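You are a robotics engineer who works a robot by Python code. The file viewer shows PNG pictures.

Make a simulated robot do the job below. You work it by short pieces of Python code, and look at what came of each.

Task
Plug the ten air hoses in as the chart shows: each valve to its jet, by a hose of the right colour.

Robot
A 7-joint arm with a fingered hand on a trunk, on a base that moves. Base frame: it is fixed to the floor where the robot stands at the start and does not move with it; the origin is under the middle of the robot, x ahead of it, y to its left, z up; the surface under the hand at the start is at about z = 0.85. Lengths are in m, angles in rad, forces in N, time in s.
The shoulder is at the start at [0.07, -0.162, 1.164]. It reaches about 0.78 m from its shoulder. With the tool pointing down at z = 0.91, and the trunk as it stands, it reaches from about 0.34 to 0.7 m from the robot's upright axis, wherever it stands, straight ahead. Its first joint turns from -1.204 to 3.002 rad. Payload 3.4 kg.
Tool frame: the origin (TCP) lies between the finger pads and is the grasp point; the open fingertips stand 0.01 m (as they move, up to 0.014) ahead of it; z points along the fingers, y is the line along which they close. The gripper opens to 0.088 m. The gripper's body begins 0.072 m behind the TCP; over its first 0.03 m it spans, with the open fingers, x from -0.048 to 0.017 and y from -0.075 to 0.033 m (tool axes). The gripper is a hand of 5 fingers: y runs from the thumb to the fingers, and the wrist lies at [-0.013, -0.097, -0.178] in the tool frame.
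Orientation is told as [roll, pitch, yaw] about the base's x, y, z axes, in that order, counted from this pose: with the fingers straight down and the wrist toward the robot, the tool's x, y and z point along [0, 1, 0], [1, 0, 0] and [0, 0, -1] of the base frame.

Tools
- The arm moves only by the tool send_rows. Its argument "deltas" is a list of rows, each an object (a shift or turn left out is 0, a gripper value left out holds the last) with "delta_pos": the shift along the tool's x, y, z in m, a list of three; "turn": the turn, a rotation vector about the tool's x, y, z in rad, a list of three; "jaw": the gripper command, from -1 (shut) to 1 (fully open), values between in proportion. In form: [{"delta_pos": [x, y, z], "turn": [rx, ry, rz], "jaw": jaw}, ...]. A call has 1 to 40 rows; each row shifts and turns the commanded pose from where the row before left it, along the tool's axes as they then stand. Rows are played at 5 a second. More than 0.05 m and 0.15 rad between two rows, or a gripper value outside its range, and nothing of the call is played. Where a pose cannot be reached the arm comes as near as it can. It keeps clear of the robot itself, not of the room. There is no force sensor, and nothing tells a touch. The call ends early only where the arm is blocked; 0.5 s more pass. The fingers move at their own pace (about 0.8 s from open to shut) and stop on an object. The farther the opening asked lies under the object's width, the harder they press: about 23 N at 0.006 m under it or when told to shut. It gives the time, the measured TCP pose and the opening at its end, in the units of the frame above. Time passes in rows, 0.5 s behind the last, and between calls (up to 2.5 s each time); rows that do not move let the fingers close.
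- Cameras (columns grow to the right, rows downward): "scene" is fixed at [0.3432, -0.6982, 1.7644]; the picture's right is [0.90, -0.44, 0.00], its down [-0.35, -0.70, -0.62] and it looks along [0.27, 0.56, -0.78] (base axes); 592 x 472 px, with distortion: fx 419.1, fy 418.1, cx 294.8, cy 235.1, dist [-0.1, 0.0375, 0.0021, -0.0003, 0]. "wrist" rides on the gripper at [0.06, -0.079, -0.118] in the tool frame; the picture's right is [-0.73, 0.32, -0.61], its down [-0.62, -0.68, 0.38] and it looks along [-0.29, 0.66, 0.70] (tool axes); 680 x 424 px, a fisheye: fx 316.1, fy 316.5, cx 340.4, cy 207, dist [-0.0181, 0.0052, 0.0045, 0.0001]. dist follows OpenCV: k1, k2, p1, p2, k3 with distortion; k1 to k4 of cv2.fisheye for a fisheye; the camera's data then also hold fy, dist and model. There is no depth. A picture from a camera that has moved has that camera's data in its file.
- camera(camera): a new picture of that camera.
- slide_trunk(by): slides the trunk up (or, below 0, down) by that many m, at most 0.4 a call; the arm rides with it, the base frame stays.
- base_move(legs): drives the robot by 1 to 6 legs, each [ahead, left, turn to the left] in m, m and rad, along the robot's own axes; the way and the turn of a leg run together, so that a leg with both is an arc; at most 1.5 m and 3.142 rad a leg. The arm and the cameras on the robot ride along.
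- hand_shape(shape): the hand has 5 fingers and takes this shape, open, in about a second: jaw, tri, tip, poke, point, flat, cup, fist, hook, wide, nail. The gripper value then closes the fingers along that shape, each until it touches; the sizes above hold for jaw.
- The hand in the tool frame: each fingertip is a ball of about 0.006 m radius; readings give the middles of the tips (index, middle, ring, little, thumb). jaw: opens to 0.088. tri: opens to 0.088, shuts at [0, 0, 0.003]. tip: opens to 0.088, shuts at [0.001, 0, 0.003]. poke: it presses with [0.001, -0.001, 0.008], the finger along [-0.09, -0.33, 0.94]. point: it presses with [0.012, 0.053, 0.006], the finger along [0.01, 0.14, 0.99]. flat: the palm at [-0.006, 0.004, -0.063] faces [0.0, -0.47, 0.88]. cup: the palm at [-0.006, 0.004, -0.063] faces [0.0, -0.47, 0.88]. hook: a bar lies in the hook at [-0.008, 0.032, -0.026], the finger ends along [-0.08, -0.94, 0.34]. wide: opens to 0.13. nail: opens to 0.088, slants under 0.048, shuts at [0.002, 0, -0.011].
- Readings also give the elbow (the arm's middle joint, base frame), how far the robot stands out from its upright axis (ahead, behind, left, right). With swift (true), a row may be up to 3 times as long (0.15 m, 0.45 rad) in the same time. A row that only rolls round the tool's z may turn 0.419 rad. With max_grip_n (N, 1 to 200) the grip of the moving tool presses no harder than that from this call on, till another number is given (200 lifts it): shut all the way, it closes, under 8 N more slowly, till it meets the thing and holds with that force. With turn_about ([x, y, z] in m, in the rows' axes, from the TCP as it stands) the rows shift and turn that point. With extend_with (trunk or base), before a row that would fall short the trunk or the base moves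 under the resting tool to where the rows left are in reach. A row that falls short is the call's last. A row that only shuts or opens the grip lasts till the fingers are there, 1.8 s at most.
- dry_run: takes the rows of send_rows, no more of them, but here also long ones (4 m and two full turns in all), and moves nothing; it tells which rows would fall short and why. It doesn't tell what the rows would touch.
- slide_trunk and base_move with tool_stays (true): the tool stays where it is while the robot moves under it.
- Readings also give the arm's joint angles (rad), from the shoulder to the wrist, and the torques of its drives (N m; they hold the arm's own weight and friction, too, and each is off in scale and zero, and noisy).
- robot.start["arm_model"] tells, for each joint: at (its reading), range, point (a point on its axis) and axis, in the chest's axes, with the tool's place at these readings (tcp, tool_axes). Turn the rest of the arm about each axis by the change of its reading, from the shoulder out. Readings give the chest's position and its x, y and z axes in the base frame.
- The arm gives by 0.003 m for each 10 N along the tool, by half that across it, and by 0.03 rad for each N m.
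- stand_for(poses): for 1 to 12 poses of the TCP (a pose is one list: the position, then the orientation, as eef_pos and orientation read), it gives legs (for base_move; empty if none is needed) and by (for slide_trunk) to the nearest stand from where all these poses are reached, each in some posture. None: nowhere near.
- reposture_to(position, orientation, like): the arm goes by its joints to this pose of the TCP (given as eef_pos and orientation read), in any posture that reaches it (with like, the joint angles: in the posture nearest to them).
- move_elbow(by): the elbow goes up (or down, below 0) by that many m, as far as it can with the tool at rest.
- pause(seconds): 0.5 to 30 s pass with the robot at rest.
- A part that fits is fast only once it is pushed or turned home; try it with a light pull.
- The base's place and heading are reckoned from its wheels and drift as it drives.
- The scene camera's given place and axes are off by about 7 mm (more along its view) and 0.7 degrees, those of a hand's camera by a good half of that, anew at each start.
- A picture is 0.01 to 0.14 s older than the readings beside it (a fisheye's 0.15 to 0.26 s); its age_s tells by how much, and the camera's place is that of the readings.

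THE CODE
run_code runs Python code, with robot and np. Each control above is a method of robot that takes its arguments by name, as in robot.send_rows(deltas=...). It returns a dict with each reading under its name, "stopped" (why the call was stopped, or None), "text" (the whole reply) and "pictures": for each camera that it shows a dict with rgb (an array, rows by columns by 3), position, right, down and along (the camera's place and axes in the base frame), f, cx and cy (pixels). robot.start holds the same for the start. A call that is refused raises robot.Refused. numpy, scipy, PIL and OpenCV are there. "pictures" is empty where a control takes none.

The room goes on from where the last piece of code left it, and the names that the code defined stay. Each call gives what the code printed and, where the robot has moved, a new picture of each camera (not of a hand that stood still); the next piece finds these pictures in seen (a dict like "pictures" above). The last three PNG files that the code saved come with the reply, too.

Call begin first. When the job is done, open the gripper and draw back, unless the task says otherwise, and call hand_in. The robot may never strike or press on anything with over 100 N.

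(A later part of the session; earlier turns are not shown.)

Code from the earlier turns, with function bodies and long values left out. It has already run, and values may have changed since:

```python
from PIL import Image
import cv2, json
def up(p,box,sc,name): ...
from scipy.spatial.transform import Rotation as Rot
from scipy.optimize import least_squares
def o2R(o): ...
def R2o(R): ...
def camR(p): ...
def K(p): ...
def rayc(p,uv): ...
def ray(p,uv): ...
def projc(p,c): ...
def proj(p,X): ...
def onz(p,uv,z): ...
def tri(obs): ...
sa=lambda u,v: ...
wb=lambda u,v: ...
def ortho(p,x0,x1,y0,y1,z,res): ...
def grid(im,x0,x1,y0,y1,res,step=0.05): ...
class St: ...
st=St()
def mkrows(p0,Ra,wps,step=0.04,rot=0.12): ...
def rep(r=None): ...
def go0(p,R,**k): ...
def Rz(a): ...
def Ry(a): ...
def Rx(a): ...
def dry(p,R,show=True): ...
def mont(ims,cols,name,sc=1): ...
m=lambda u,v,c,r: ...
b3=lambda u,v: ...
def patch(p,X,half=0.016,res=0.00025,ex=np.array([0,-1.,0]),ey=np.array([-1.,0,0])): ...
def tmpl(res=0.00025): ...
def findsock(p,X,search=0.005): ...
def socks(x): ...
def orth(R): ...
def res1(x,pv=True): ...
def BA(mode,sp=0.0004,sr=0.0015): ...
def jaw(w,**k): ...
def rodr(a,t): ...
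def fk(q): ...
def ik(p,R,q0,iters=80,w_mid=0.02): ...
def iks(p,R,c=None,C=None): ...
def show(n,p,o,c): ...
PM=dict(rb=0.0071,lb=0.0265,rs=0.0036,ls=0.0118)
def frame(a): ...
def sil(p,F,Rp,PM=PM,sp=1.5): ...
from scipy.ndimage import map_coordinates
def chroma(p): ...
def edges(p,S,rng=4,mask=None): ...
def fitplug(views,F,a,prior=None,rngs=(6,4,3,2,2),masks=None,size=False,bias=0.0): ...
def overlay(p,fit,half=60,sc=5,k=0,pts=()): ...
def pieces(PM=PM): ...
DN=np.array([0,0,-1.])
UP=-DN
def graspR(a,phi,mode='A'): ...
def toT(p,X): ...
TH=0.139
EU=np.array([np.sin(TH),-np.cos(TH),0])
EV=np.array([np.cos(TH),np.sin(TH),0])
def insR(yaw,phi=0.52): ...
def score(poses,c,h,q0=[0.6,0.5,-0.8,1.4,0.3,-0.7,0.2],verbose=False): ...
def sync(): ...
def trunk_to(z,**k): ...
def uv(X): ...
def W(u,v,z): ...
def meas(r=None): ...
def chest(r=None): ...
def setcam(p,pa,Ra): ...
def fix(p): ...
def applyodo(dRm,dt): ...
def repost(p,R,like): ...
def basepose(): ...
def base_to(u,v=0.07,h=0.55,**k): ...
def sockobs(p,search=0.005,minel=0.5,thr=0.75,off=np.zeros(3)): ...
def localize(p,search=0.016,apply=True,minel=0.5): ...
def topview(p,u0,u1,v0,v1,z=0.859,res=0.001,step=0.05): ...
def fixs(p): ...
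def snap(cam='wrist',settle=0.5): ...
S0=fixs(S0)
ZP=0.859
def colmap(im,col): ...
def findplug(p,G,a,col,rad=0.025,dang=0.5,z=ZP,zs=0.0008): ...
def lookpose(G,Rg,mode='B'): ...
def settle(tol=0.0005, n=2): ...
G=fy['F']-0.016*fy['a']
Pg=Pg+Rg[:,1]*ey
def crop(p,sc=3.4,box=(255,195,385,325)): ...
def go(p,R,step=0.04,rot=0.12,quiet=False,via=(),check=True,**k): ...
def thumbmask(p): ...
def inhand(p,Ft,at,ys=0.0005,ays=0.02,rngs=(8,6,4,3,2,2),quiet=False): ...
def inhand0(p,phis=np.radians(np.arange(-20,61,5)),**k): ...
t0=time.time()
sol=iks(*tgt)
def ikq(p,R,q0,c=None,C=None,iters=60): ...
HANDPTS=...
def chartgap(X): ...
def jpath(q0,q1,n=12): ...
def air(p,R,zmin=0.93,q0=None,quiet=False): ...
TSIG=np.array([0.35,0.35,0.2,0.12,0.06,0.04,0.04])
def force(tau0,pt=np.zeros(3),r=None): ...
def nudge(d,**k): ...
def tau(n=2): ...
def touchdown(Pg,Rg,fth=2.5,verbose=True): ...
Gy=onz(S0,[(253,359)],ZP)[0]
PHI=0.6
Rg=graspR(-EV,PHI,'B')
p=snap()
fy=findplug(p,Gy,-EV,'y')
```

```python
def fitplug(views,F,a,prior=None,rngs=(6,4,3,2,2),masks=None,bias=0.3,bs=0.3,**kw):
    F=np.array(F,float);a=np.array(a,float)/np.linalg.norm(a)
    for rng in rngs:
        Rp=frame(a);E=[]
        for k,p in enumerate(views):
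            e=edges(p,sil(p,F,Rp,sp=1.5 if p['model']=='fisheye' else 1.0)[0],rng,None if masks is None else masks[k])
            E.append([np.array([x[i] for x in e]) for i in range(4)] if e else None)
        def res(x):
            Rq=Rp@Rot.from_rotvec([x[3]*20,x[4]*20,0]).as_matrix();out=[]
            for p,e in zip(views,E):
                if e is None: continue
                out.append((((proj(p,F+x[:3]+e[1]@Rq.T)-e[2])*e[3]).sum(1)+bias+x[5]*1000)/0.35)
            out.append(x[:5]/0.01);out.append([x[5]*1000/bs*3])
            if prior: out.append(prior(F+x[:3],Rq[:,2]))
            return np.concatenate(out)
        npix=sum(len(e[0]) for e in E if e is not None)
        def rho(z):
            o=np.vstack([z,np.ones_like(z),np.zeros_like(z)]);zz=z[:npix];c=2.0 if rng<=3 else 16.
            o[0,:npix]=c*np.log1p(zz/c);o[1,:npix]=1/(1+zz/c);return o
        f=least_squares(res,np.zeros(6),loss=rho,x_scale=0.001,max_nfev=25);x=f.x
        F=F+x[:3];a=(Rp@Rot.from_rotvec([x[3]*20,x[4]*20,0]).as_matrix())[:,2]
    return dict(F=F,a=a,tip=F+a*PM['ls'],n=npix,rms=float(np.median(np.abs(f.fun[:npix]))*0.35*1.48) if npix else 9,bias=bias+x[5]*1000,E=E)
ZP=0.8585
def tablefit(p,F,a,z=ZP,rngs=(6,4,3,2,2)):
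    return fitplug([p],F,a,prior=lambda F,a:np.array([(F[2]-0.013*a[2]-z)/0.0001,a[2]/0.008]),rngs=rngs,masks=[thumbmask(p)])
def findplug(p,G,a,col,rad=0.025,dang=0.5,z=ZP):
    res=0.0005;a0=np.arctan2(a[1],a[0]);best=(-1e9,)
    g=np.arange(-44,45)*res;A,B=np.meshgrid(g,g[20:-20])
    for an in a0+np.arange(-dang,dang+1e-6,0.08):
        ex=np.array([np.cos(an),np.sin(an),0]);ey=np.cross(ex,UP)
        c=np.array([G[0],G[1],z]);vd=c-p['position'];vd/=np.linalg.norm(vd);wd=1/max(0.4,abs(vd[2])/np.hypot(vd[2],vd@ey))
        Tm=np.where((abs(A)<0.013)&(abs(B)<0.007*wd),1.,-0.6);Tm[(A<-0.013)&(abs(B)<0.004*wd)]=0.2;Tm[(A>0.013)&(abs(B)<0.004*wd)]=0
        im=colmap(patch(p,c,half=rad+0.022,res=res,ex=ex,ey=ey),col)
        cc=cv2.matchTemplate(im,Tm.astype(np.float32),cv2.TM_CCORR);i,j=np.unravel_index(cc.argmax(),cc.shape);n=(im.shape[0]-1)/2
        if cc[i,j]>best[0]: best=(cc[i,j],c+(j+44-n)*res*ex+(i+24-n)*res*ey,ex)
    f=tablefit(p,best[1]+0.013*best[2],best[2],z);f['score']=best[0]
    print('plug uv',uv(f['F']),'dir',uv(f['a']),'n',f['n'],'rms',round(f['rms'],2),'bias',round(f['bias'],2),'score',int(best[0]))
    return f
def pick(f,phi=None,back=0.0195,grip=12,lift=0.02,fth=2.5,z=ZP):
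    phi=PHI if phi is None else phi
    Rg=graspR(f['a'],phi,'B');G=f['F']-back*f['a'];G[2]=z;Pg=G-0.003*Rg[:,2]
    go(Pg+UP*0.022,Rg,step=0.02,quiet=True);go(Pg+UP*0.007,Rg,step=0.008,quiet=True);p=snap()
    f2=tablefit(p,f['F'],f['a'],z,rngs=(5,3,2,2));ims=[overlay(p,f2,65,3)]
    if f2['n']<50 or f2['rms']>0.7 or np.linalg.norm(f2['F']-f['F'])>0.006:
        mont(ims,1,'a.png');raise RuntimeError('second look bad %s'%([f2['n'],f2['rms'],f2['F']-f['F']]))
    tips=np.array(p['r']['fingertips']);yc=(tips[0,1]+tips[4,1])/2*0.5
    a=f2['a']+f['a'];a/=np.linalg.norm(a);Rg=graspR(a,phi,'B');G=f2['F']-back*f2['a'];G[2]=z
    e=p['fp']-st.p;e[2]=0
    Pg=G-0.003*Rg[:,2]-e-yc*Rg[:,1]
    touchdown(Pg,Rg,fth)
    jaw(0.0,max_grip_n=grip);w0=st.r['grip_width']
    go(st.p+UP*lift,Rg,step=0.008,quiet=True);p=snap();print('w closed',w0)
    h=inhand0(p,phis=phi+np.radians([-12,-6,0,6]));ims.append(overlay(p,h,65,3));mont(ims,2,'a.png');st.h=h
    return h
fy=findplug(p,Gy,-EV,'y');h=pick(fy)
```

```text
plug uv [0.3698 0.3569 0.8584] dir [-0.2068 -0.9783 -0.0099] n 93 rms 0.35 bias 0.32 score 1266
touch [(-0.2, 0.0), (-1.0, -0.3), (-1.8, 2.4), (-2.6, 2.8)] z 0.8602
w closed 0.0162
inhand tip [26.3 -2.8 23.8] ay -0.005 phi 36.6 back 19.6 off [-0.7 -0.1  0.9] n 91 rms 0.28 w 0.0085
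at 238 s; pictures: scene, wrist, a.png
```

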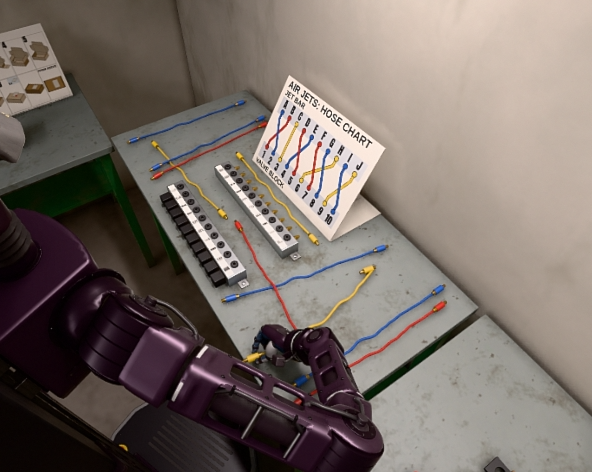

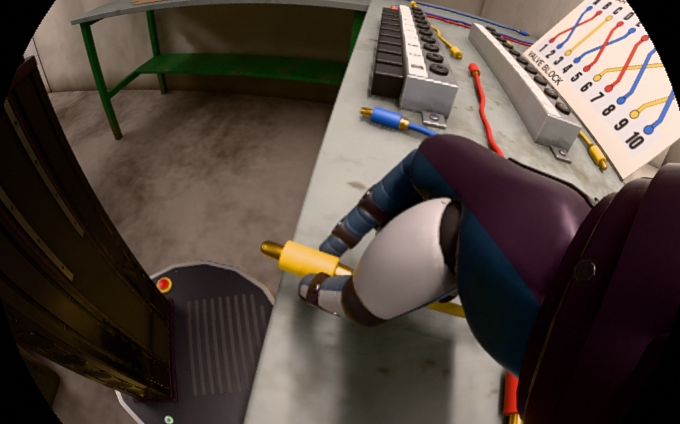

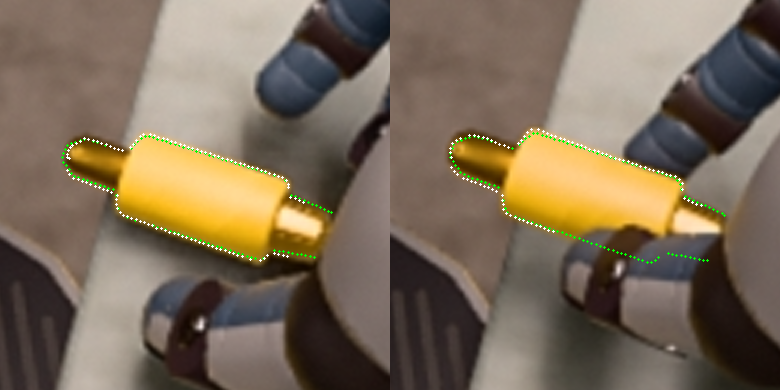

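```python
def chk(wait=0.5,ays=0.03):
    p=snap(settle=wait);h=inhand(p,st.h['Ft'],st.h['at'],ays=ays);st.h=h;st.hp=p;return h
chk(2)
Rc=o2R([0.8,0,TH+1.0])
go(W(0.36,0.45,0.98),o2R([0.7,0,TH+1.25]),step=0.015,rot=0.05);chk()
air(W(0.34,0.56,1.14),Rc);chk()
trunk_to(1.45);chk();ims=[overlay(st.hp,st.h,65,3)]
print(uv(st.p))
```

```text
inhand tip [26.5 -2.9 23.6] ay -0.009 phi 36.0 back 19.6 off [-0.6 -0.1  0.9] n 93 rms 0.29 w 0.0085
t 242.6 uvz [0.3608 0.4506 0.9787] err [ 0.7 -0.7 -1.3] w 0.0083 q [ 0.67  1.31 -1.1   1.83  2.23 -0.95 -0.56]
inhand tip [27.9 -3.3 20.7] ay 0.004 phi 31.7 back 19.7 off [-0.3  0.1  0.4] n 95 rms 0.32 w 0.0083
air t 244.7 uvz [0.3403 0.5616 1.1389] err [ 1.6 -0.1 -1.1] w 0.0075 q [ 1.03  1.21 -0.92  1.59  2.26 -1.24 -0.1 ]
inhand tip [29.3 -3.8 17.4] ay -0.008 phi 24.8 back 19.2 off [-0.3  0.   0.7] n 93 rms 0.31 w 0.0075
inhand tip [ 30.   -2.8 -10.1] ay 0.0 phi -27.8 back 19.4 off [ 1.  -0.1  2. ] n 77 rms 0.6 w 0.0047
[0.34   0.5596 1.3129]
at 250 s; pictures: scene, wrist
```

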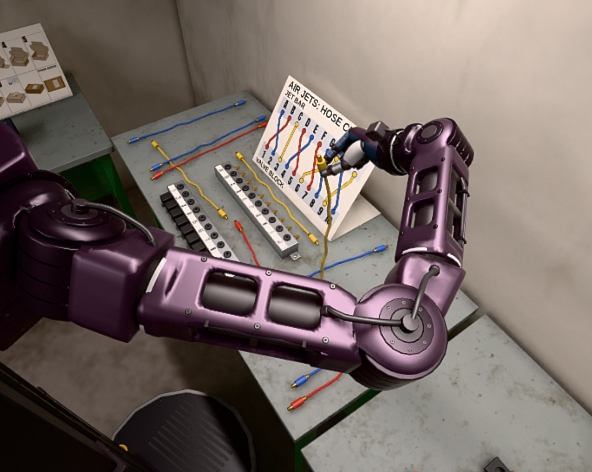

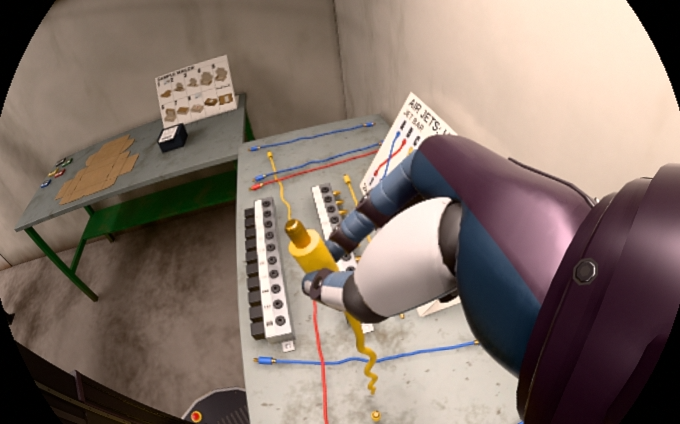

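```python
chk();q=snap('scene',0);print(st.r['fingertips'])
tips=np.array(st.r['fingertips']);p=st.hp
mont([overlay(p,st.h,65,5,pts=p['fp']+tips[[0,4]]@p['fR'].T),overlay(q,st.h,32,10,pts=p['fp']+tips[[0,4]]@p['fR'].T)],2,'a.png')
```

```text
inhand tip [ 29.4  -3.2 -11.5] ay -0.008 phi -30.4 back 18.8 off [ 1.1 -0.1  1.9] n 78 rms 0.25 w 0.005
[[0.0007, 0.0056, 0.0031], [-0.0066, -0.0024, -0.0482], [-0.0207, -0.0029, -0.0552], [-0.0307, -0.0046, -0.059], [0.0022, -0.0114, 0.0016]]
at 254 s; pictures: scene, wrist, a.png
```

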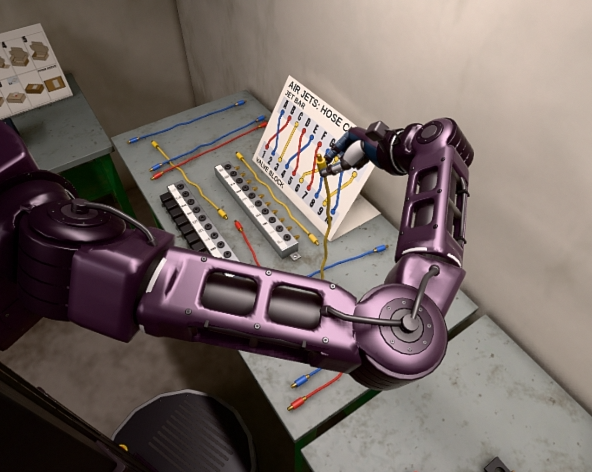

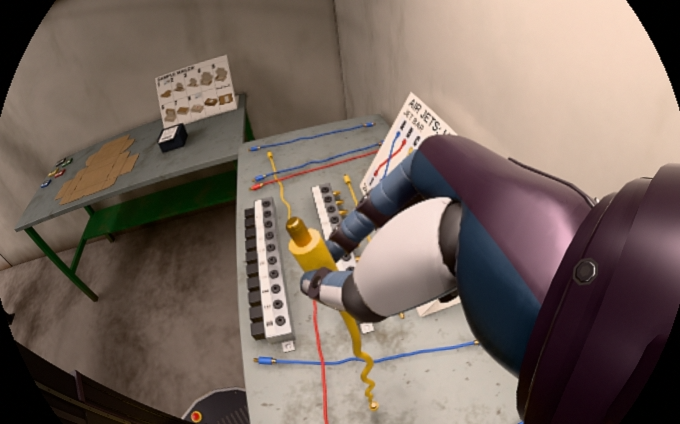

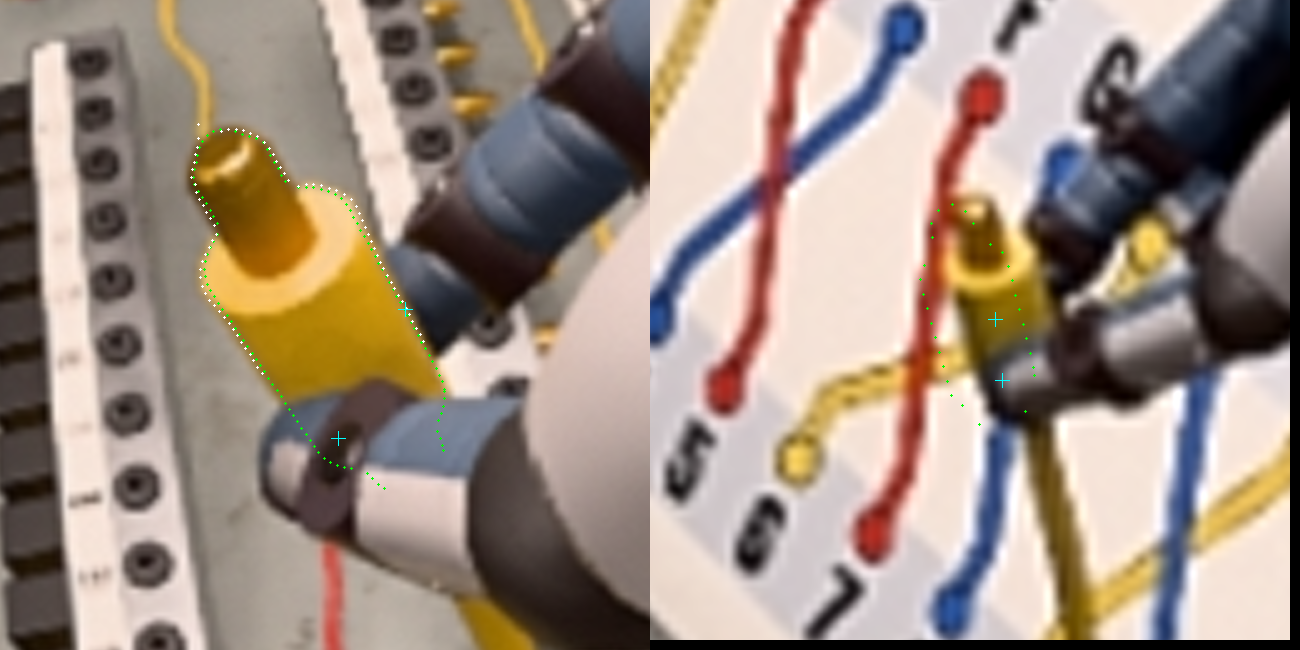

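```python
air(W(0.36,0.74,1.315),o2R([0.3,0,TH+0.9]));st.r=robot.pause(seconds=3)
st.r=robot.slide_trunk(by=-0.045);sync()
go(W(0.365,0.70,1.22),st.R,step=0.012)
st.r=robot.slide_trunk(by=-0.05);sync()
go(W(0.37,0.60,1.13),o2R([0.1,0,TH+1.2]),step=0.012,rot=0.05)
st.r=robot.slide_trunk(by=-0.05);sync()
go(W(0.37,0.47,0.98),o2R([0.0,0,TH+1.4]),step=0.012,rot=0.05)
chk()
```

```text
air t 258.8 uvz [0.3584 0.74   1.3146] err [-0.3  1.6 -0.4] w 0.0 q [ 1.52  0.85 -1.28  0.83  1.94 -1.29 -0.47]
t 265.9 uvz [0.3644 0.701  1.2199] err [ 0.9  0.7 -0.1] w 0.0 q [ 1.34  1.02 -1.25  1.18  1.92 -1.13 -0.36]
t 269.7 uvz [0.3691 0.5994 1.1287] err [-0.7  0.8 -1.3] w 0.0 q [ 1.22  1.27 -1.31  1.75  1.8  -0.95 -0.42]
t 274.7 uvz [0.3685 0.4733 0.9794] err [ 3.1  1.9 -0.6] w 0.0 q [ 0.98  1.41 -1.52  2.17  1.35 -0.56 -0.28]
inhand tip [22.6 -0.9 -9.2] ay -0.0 phi -56.6 back 8.0 off [12.1 -0.   8. ] n 17 rms 0.47 w 0.0
at 275 s; pictures: scene, wrist
```

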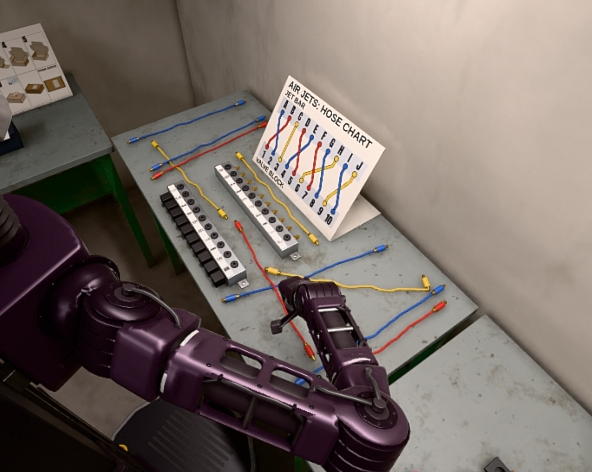

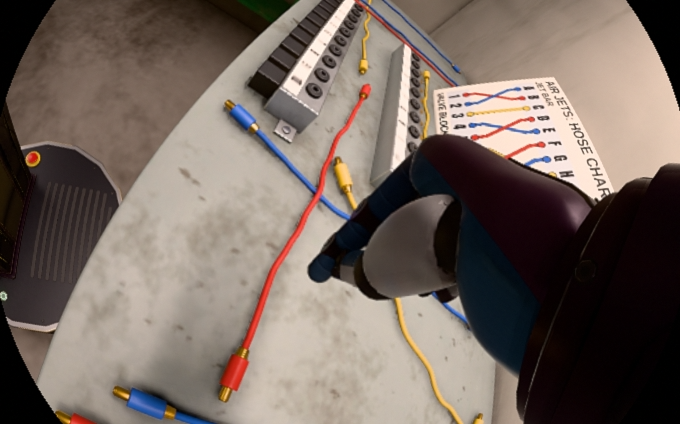

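```python
st.r=robot.hand_shape(shape='tri');jaw(0.034)
q=snap('scene',0);Gy=onz(q,[(272,271)],ZP)[0];Gy2=onz(q,[(285,275)],ZP)[0];a=(Gy-Gy2)/np.linalg.norm(Gy-Gy2);print(uv(Gy),uv(a))
trunk_to(1.30,tool_stays=True)
base_to(0.12,0.06,0.55,tool_stays=True)
PHI=0.26;Rg=graspR(a,PHI,'B')
air(lookpose(Gy,Rg)+UP*0.06,Rg);p=snap();localize(p);go(lookpose(Gy,Rg)+UP*0.01,Rg);p=snap()
fy=findplug(p,Gy,a,'y');Image.fromarray(overlay(p,fy,80,3)).save('a.png');print(st.r['fingertips'])
```

```text
[0.1958 0.5321 0.8585] [-0.8038 -0.5949  0.    ]
base u,v,h [0.123 0.06  0.54 ] stop None
air t 285.1 uvz [0.227  0.5409 0.9528] err [ 0.6  0.1 -0.7] w 0.0322 q [ 0.19  1.4  -0.7   1.96  1.21 -0.49  0.39]
localize n 11 shift mm [-0.0869 -1.4861] rot -0.0003 rms mm 0.13
t 286.6 uvz [0.2258 0.5421 0.9039] err [1.6 1.5 0.4] w 0.0322 q [ 0.17  1.28 -0.75  1.84  1.16 -0.45  0.32]
plug uv [0.1857 0.5269 0.8584] dir [-0.8134 -0.5817 -0.0029] n 109 rms 0.33 bias 0.24 score 1398
[[0.0073, 0.0235, 0.0026], [-0.0088, 0.0219, 0.0032], [-0.0208, -0.0057, -0.0462], [-0.0305, -0.0071, -0.0513], [-0.0006, -0.023, 0.0022]]
at 287 s; pictures: scene, wrist, a.png
```

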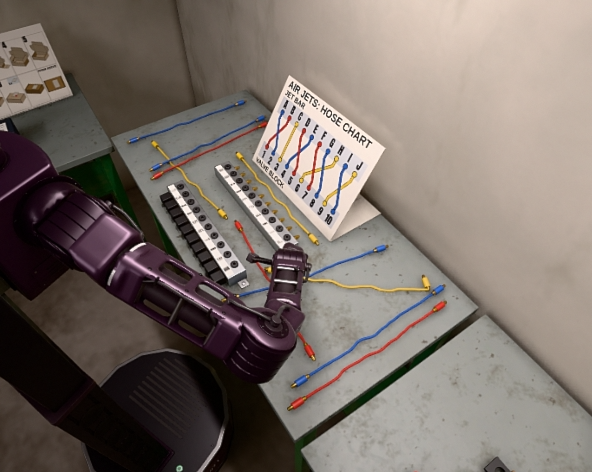

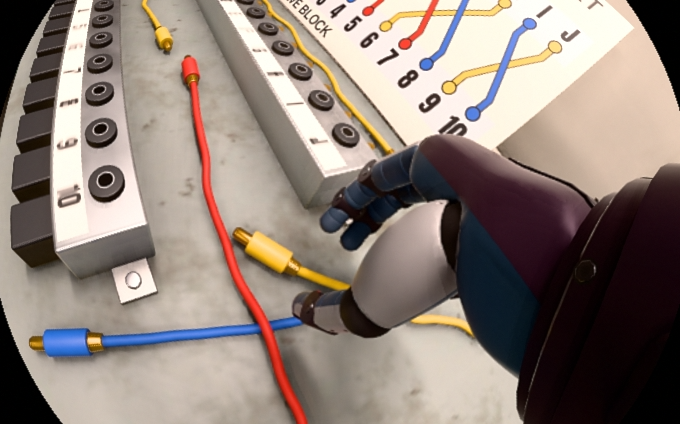

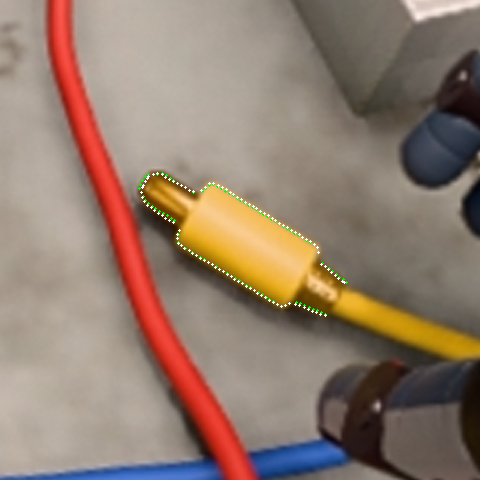

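```python
def gcen(r):
    t=np.array(r['fingertips'])
    return (t[0]+t[4])/2 if r['shape'] in('tip','nail') else ((t[0]+t[1])/2+t[4])/2
def inhand(p,Ft,at,ys=0.0005,ays=0.02,rngs=(8,6,4,3,2,2),quiet=False):
    c=gcen(p['r'])
    def pr(F,a):
        Ft_=toT(p,F);at_=p['fR'].T@a;g=Ft_+at_*((c-Ft_)@at_)
        return np.array([(g[1]-c[1])/ys,at_[1]/ays])*3
    f=fitplug([p],p['fp']+p['fR']@Ft,p['fR']@at,prior=pr,rngs=rngs,masks=[thumbmask(p)],bias=0.3)
    f['Ft']=toT(p,f['F']);f['at']=p['fR'].T@f['a'];f['tt']=toT(p,f['tip'])
    g=f['Ft']+f['at']*((c-f['Ft'])@f['at']);f['phi']=np.arctan2(f['at'][2],f['at'][0])
    if not quiet: print('inhand tip',np.round(f['tt']*1000,1),'ay',np.round(f['at'][1],3),'phi',round(np.degrees(f['phi']),1),'back',round((f['Ft']-g)@f['at']*1000,1),'off',np.round((g-c)*1000,1),'n',f['n'],'rms',round(f['rms'],2),'w',p['r']['grip_width'])
    return f
def inhand0(p,phis=np.radians(np.arange(-20,61,5)),**k):
    c=gcen(p['r']);C=chroma(p);M=thumbmask(p);best=(-1e9,)
    for ph in phis:
        at=np.array([np.cos(ph),0,np.sin(ph)]);nn=np.array([np.sin(ph),0,-np.cos(ph)])
        for back in (0.009,0.012,0.015,0.018,0.021):
            for off in (-0.002,0.0005,0.003):
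                Ft=c+at*back+nn*off;S=sil(p,p['fp']+p['fR']@Ft,frame(p['fR']@at),sp=4)[0]
                U_=np.array([x[2] for x in S]);N=np.array([x[3] for x in S]);ok=M[U_[:,1].astype(int),U_[:,0].astype(int)]==0
                v=lambda Q:np.minimum(map_coordinates(C,[Q[:,1],Q[:,0]],order=1),90)
                sc_=((v(U_-3*N)-v(U_+3*N))*ok).sum()
                if sc_>best[0]: best=(sc_,Ft,at)
    return inhand(p,best[1],best[2],rngs=(4,3,2,2),**k)
def pick(f,phi=None,back=0.0135,grip=12,lift=0.02,fth=2.5,z=ZP,Rmod=np.eye(3),extra=0.0):
    phi=PHI if phi is None else phi
    dz=0.0073*abs(np.sin(phi)) if st.r['shape']=='tri' else 0
    Rg=graspR(f['a'],phi,'B')@Rmod;G=f['F']-back*f['a'];G[2]=z+dz;Pg=G-0.003*Rg[:,2]
    go(Pg+UP*0.022,Rg,step=0.02,quiet=True);go(Pg+UP*0.007,Rg,step=0.008,quiet=True);p=snap()
    f2=tablefit(p,f['F'],f['a'],z,rngs=(5,3,2,2));ims=[overlay(p,f2,65,3)]
    if f2['n']<40 or f2['rms']>0.7 or np.linalg.norm(f2['F']-f['F'])>0.006:
        mont(ims,1,'a.png');raise RuntimeError('second look bad %s'%([f2['n'],f2['rms'],f2['F']-f['F']]))
    yc=gcen(p['r'])[1]*0.5
    a=f2['a']+f['a'];a/=np.linalg.norm(a);Rg=graspR(a,phi,'B')@Rmod;G=f2['F']-back*f2['a'];G[2]=z+dz
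    e=p['fp']-st.p;e[2]=0
    Pg=G-0.003*Rg[:,2]-e-yc*Rg[:,1]
    touchdown(Pg,Rg,fth)
    if extra: nudge(DN*extra)
    jaw(0.0,max_grip_n=grip);w0=st.r['grip_width'];p=snap(settle=1.0);ims.append(crop(p,3));print('w closed',w0,st.r['grip_width'],np.array(st.r['fingertips'])[[0,1,4]].ravel())
    go(st.p+UP*lift,Rg,step=0.008,quiet=True);p=snap();print(np.array(st.r['fingertips'])[[0,1,4]].ravel())
    h=inhand0(p,phis=phi+np.radians([-12,-6,0,6]));ims.append(overlay(p,h,65,3));mont(ims,3,'a.png');st.h=h
    return h
jaw(0.025);h=pick(fy)
chk(3);chk(5);
```

```text
touch [(-0.2, 0.0), (-1.0, -0.7), (-1.8, 1.2), (-2.6, 2.7)] z 0.8618
w closed 0.0119 0.0119 [ 0.0068  0.0098  0.0036 -0.0082  0.0114  0.0021  0.0001 -0.0111  0.0022]
[ 0.0068  0.0098  0.0036 -0.0067  0.0122  0.0033  0.0002 -0.0124  0.0018]
inhand tip [23.1 -0.9 15.2] ay -0.005 phi 21.4 back 13.7 off [-1.2 -0.1  3.1] n 81 rms 0.28 w 0.011
inhand tip [23.2 -1.  15. ] ay -0.01 phi 20.9 back 13.7 off [-1.2 -0.   3.1] n 82 rms 0.26 w 0.011
inhand tip [23.2 -0.9 14.2] ay -0.008 phi 19.1 back 13.6 off [-1.2 -0.   3.4] n 81 rms 0.24 w 0.0121
at 307 s; pictures: scene, wrist, a.png
```

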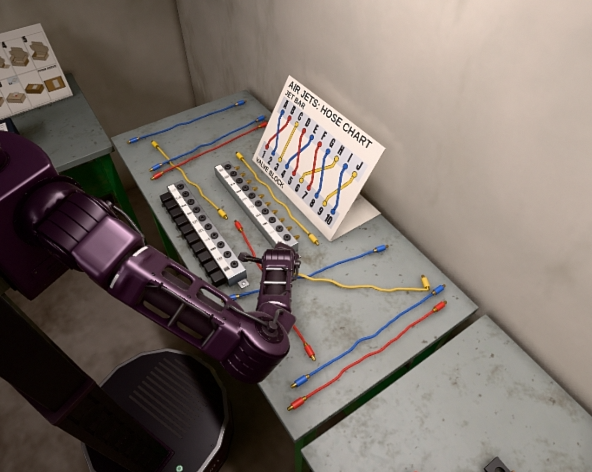

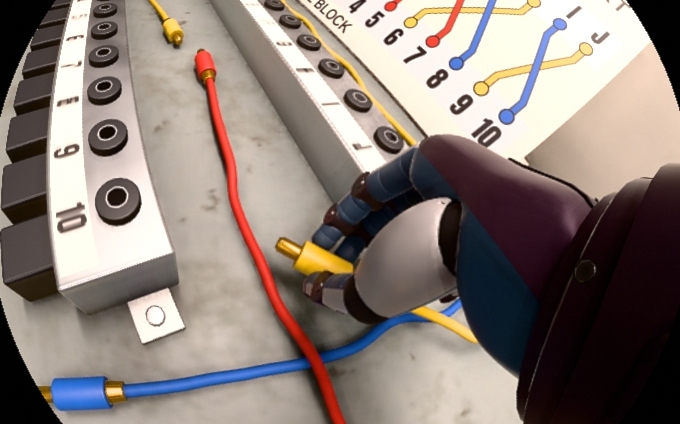

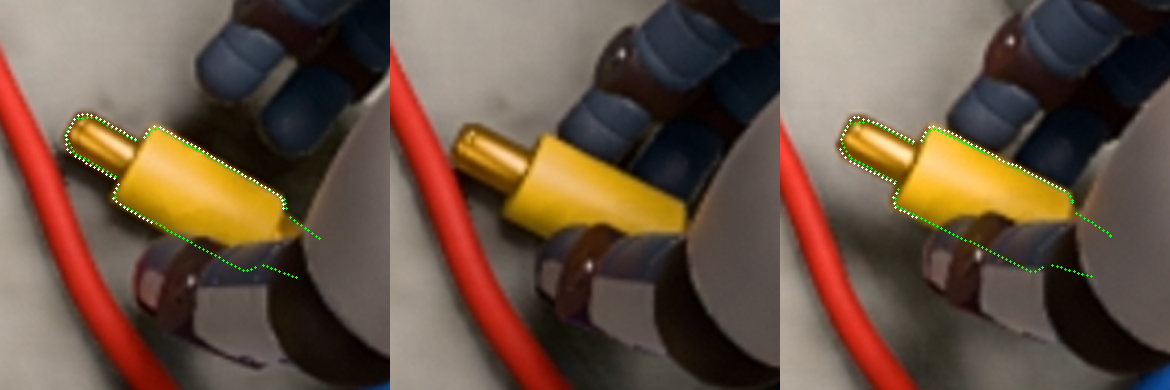

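```python
def rollR(roll,yaw): return o2R([roll,0,TH+yaw])
ims=[]
go(W(0.22,0.55,0.95),rollR(0.1,0.5),step=0.012,rot=0.05);chk();ims.append(overlay(st.hp,st.h,65,3))
base_to(-0.08,0.06,0.55,tool_stays=True);chk()
go(W(0.21,0.57,0.98),rollR(-0.5,0.3),step=0.012,rot=0.05);chk();ims.append(overlay(st.hp,st.h,65,3))
go(W(0.19,0.59,0.99),rollR(-1.2,0.1),step=0.012,rot=0.05);chk();ims.append(overlay(st.hp,st.h,65,3))
chk(4);ims.append(overlay(st.hp,st.h,65,3));mont(ims,4,'a.png')
q=snap('scene',0);Image.fromarray(crop(q,4,(220,150,440,320))).save('b.png')
```

```text
t 309.0 uvz [0.2201 0.5508 0.9518] err [ 0.8 -0.   1.8] w 0.012 q [ 0.12  1.28 -0.57  2.07  0.73 -0.78  0.78]
inhand tip [23.1 -0.5 14.2] ay -0.003 phi 18.1 back 14.0 off [-1.2  0.   3.7] n 84 rms 0.23 w 0.012
base u,v,h [-0.081  0.061  0.547] stop None
inhand tip [23.9  0.2 14. ] ay 0.001 phi 15.8 back 14.2 off [-1.2 -0.   4.3] n 88 rms 0.23 w 0.0132
t 318.1 uvz [0.2096 0.5698 0.9783] err [-0.2  0.3 -1.7] w 0.0132 q [ 0.7   1.65 -1.38  2.12  0.24 -0.96  1.11]
inhand tip [24.   0.2 13.6] ay -0.001 phi 14.2 back 14.3 off [-1.2 -0.   4.8] n 87 rms 0.27 w 0.0132
DRY: would fall short: row 1 (row 1: joint 1 at its end (1 is at the shoulder); short by 0.013 m and 0.314 rad; another posture of the arm reaches the last pose; with extend_with the robot looks for a place from which the rows are in reach)
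Traceback (most recent call last):
  File "code45", line 7, in <module>
    go(W(0.19,0.59,0.99),rollR(-1.2,0.1),step=0.012,rot=0.05);chk();ims.append(overlay(st.hp,st.h,65,3))
    ~~^^^^^^^^^^^^^^^^^^^^^^^^^^^^^^^^^^^^^^^^^^^^^^^^^^^^^^^
  File "code28", line 10, in go
    print('DRY:',d['text'].split('\n')[0]); raise RuntimeError('unreachable')
                                            ^^^^^^^^^^^^^^^^^^^^^^^^^^^^^^^^^
RuntimeError: unreachable
at 319 s; pictures: scene, wrist
```

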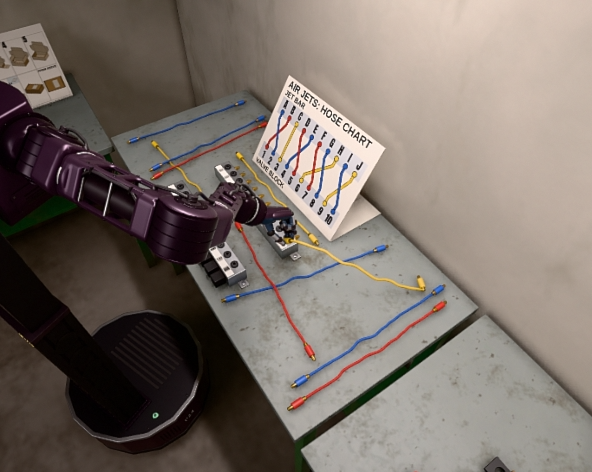

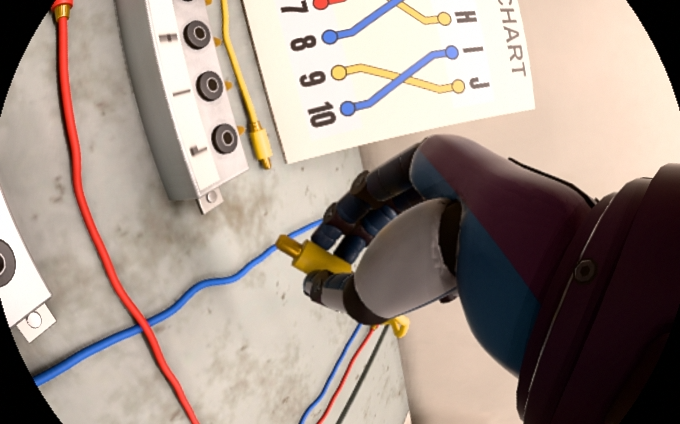

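```python
def tidy(pn=None,Rn=None,thr=0.02):
    qc=np.array(st.r['joint angles']);c,C=chest();e0=(c+C@fk(qc)[2][3])
    q,e,mg,P=ikq(st.p,st.R,qc)
    if pn is not None:
        qn=ikq(pn,Rn,q)[0];q,e,mg,P=ikq(st.p,st.R,qn,iters=25)
    dz=P[3,2]-e0[2]
    if abs(dz)>thr:
        st.r=robot.move_elbow(by=float(dz));print('elbow',round(dz,3),np.round(st.r['joint angles'],2),'want',np.round(q,2))
pn,Rn=W(0.19,0.59,0.99),rollR(-1.25,0.1)
print(ikq(pn,Rn,st.r['joint angles']))
tidy(pn,Rn);chk()
go(pn,Rn,step=0.012,rot=0.05);chk();ims=[overlay(st.hp,st.h,65,3)]
chk(4);ims.append(overlay(st.hp,st.h,65,3));mont(ims,4,'a.png',1.5)
q=snap('scene',0);Image.fromarray(crop(q,4,(220,150,440,320))).save('b.png')
```

```text
(array([-0.0014,  0.0605,  0.3267,  1.9208, -0.9731, -1.0792, -0.3977]), np.float64(1.0813877638503954e-16), np.float64(0.33452047848793764), array([[ 0.1589,  0.0392,  1.2988],
       [ 0.1933, -0.0178,  1.2987],
       [ 0.196 , -0.0225,  1.2062],
       [ 0.2303, -0.0274,  0.9908],
       [ 0.3165, -0.0083,  0.9942],
       [ 0.4775,  0.0307,  1.058 ],
       [ 0.5196, -0.0019,  1.0443]]))
elbow -0.286 [ 0.72  1.69 -1.34  2.16  0.32 -0.97  1.05] want [-0.11  0.34  0.65  2.11  0.22 -1.41 -0.51]
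inhand tip [23.2 -0.1 15.2] ay -0.007 phi 17.3 back 14.3 off [-1.5  0.   4.9] n 87 rms 0.39 w 0.0125
DRY: would fall short: row 1 (row 1: joint 1, 6 at its end (1 is at the shoulder); short by 0.008 m and 0.227 rad; another posture of the arm reaches the last pose; with extend_with the robot looks for a place from which the rows are in reach)
Traceback (most recent call last):
  File "code46", line 13, in <module>
    go(pn,Rn,step=0.012,rot=0.05);chk();ims=[overlay(st.hp,st.h,65,3)]
    ~~^^^^^^^^^^^^^^^^^^^^^^^^^^^
  File "code28", line 10, in go
    print('DRY:',d['text'].split('\n')[0]); raise RuntimeError('unreachable')
                                            ^^^^^^^^^^^^^^^^^^^^^^^^^^^^^^^^^
RuntimeError: unreachable
at 321 s; pictures: scene, wrist
```

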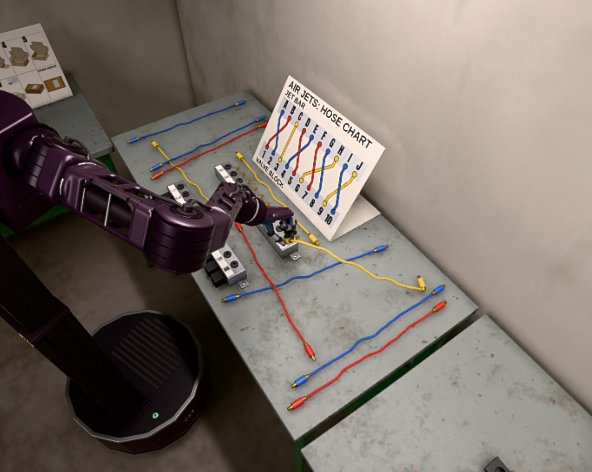

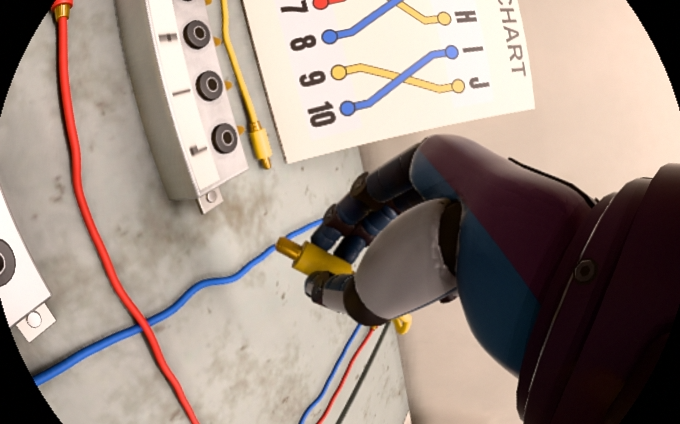

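```python
q=snap('scene',0.5);h=chk()
print(uv(h['a']))
im=overlay(q,h,45,10);Image.fromarray(im).save('a.png');print(st.r['joint angles'],st.r['chest position'],st.r['elbow'])
```

```text
inhand tip [20.6 -0.6 11.3] ay -0.003 phi 72.4 back 2.2 off [16.4 -0.  -5.2] n 29 rms 1.51 w 0.0001
[ 0.191   0.0527 -0.9802]
[0.723, 1.693, -1.342, 2.164, 0.319, -0.972, 1.049] [0.0474, 0.0832, 1.2753] [0.3503, -0.2763, 1.2867]
at 322 s; pictures: scene, wrist, a.png
```

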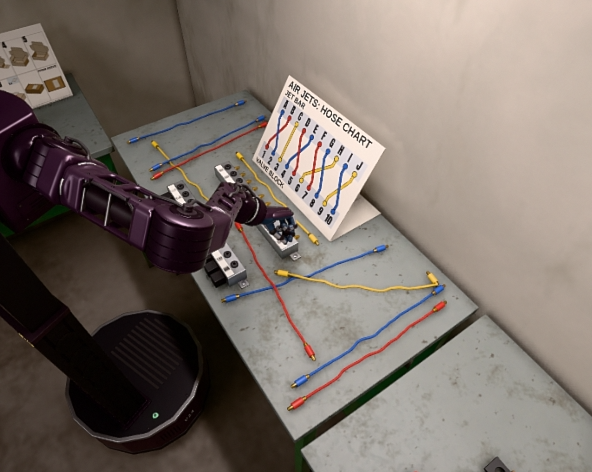

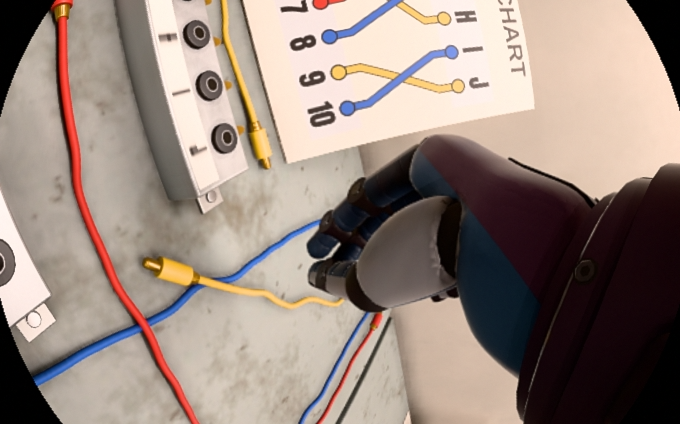

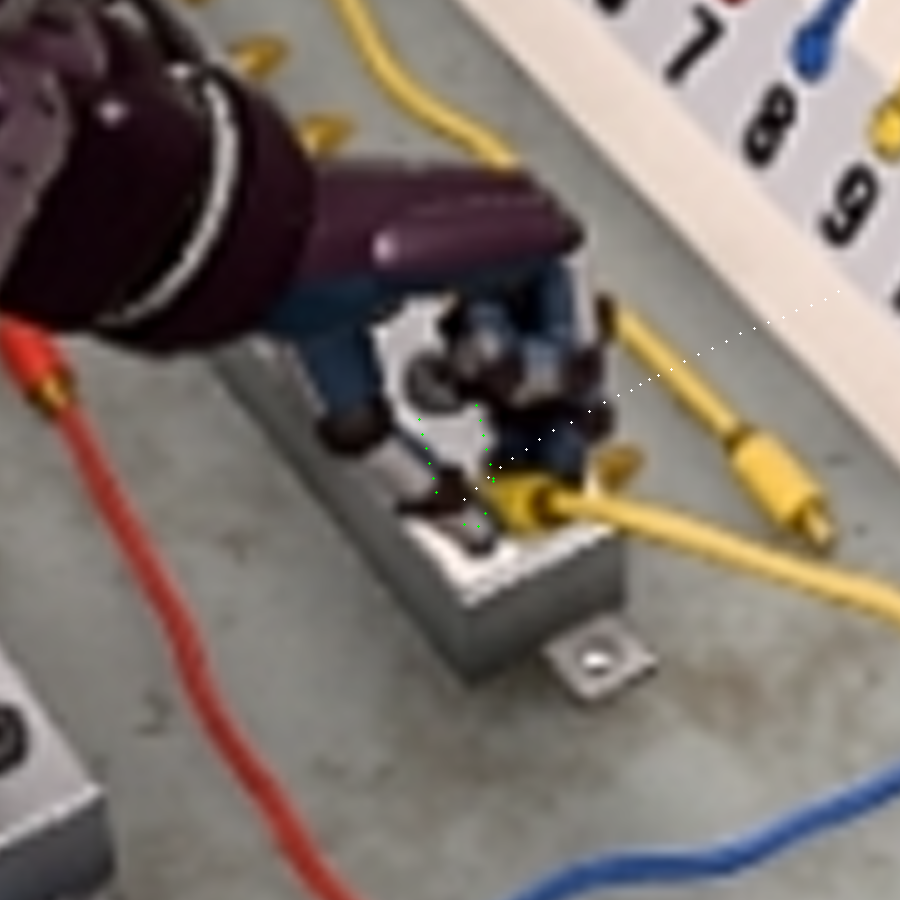

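```python
st.r=robot.hand_shape(shape='nail');jaw(0.026)
q=snap('scene',0);Gy=onz(q,[(283,273)],ZP)[0];Gy2=onz(q,[(296,278)],ZP)[0];a=(Gy-Gy2)/np.linalg.norm(Gy-Gy2);print(uv(Gy),uv(a))
Rg=graspR(a,0,'B')
air(Gy+UP*0.12,Rg);base_to(0.10,0.06,0.55,tool_stays=True)
air(Gy+UP*0.12-a*0.03,Rg);p=snap();localize(p)
go(Gy+UP*0.045-a*0.04-Rg[:,1]*0.012,Rg);p=snap()
fy=findplug(p,Gy,a,'y');print(st.r['fingertips'])
mont([overlay(p,fy,100,3),topview(p,0.12,0.36,0.44,0.68,res=0.0004,step=0.02)],2,'a.png')
```

```text
[0.217  0.5528 0.8585] [-0.8484 -0.5293  0.    ]
air t 327.4 uvz [0.2174 0.5531 0.9782] err [ 0.4 -0.4 -0.3] w 0.0265 q [-0.14  2.   -0.86  1.86  0.89  0.17  0.83]
base u,v,h [0.102 0.065 0.539] stop None
air t 332.6 uvz [0.2417 0.5685 0.9789] err [-0.3  0.7  0.4] w 0.0265 q [ 0.12  1.51 -0.51  2.1   0.91 -0.71  0.67]
localize n 11 shift mm [-0.5045 -0.5729] rot 0.0002 rms mm 0.21
t 334.0 uvz [0.2567 0.5631 0.9041] err [-0.7  0.5  0.6] w 0.0265 q [ 0.02  1.39 -0.58  1.96  0.73 -0.58  0.68]
plug uv [0.2069 0.543  0.8585] dir [-0.7172 -0.6968  0.0016] n 113 rms 0.28 bias 0.23 score 1427
[[0.0004, 0.0205, -0.0088], [-0.0076, -0.0031, -0.0401], [-0.0206, -0.0052, -0.046], [-0.0298, -0.0061, -0.0511], [0.0024, -0.02, -0.0109]]
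at 335 s; pictures: scene, wrist, a.png
```

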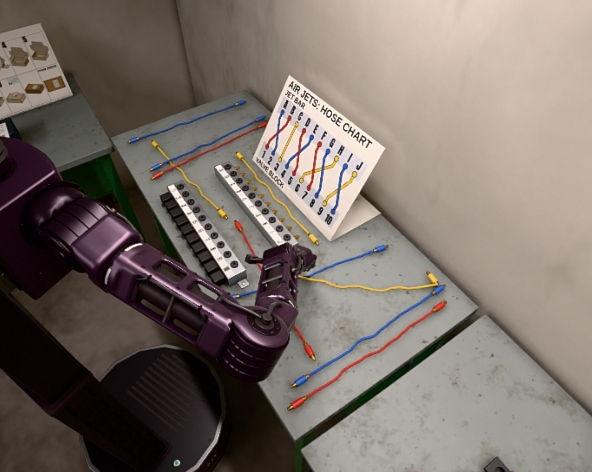

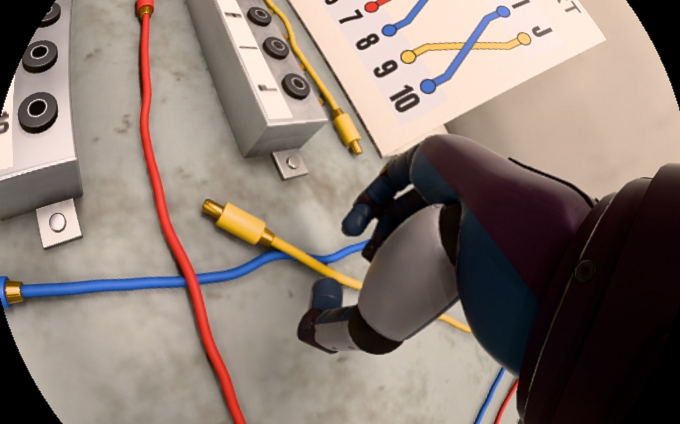

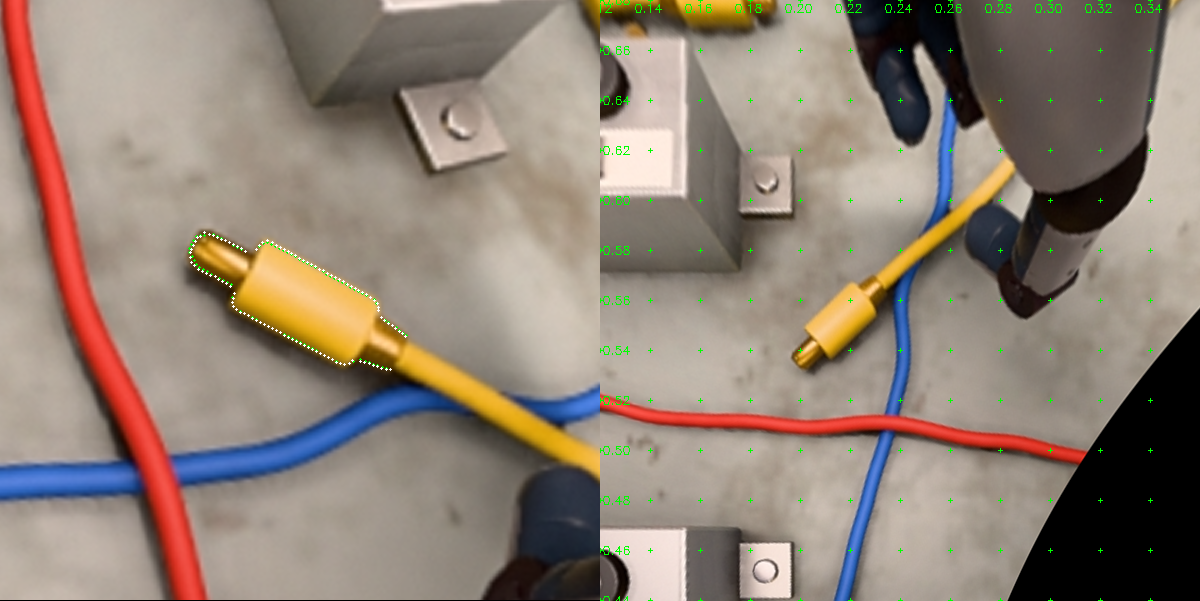

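```python
def thumbmask(p):
    m=np.zeros(p['rgb'].shape[:2],np.uint8)
    tips=np.array(p['r']['fingertips']);t=proj(p,p['fp']+p['fR']@tips[4])[0]
    if p['r']['shape']=='nail': poly=np.array([t+[-18,0],t+[-13,-14],t+[0,-18],t+[14,-14],t+[22,-30],t+[40,-60],t+[120,-60],t+[120,70],t+[-35,60],t+[-33,25]],np.int32)
    else: poly=np.array([t+[-19,2],t+[-14,-13],t+[0,-18],t+[12,-19],t+[32,-14],t+[40,-45],t+[120,-60],t+[120,60],t+[-15,30]],np.int32)
    cv2.fillPoly(m,[poly],1);return m
Gr=onz(q,[(238,226)],ZP)[0];print(uv(Gr))
go(st.p+UP*0.07,st.R,quiet=True);base_to(0.0,0.06,0.55,tool_stays=True)
Rg=graspR(-EU,0.0,'B')
air(Gr+UP*0.11+EU*0.03,Rg);p=snap();localize(p)
go(Gr+UP*0.03+EU*0.035-EV*0.01,Rg);p=snap();fr=findplug(p,Gr,-EU,'r')
Rg=graspR(fr['a'],0.0,'B');G=fr['F']-0.013*fr['a'];G[2]=ZP
NC=np.array([0.001,0,-0.0105])
Pg=G-Rg@NC
go(Pg+UP*0.02,Rg,step=0.015,quiet=True);ims=[]
go(Pg+UP*0.012,Rg,step=0.008,quiet=True);nudge(DN*0.001);t0=tau()
for i in range(18):
    nudge(DN*0.001);F=force(t0);print(round((st.p[2]-Pg[2])*1000,1),np.round(F,1),round(meas()[0][2],4),end=' | ')
    if F[2]>3: break
p=snap();print(st.r['fingertips']);mont([crop(p,5)],1,'a.png')
```

```text
[0.0102 0.5321 0.8585]
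base u,v,h [0.001 0.054 0.542] stop None
Traceback (most recent call last):
  File "code49", line 11, in <module>
    air(Gr+UP*0.11+EU*0.03,Rg);p=snap();localize(p)
    ~~~^^^^^^^^^^^^^^^^^^^^^^^
  File "code38", line 21, in air
    if best is None: raise RuntimeError('no IK')
                     ^^^^^^^^^^^^^^^^^^^^^^^^^^^
RuntimeError: no IK
at 338 s; pictures: scene, wrist
```

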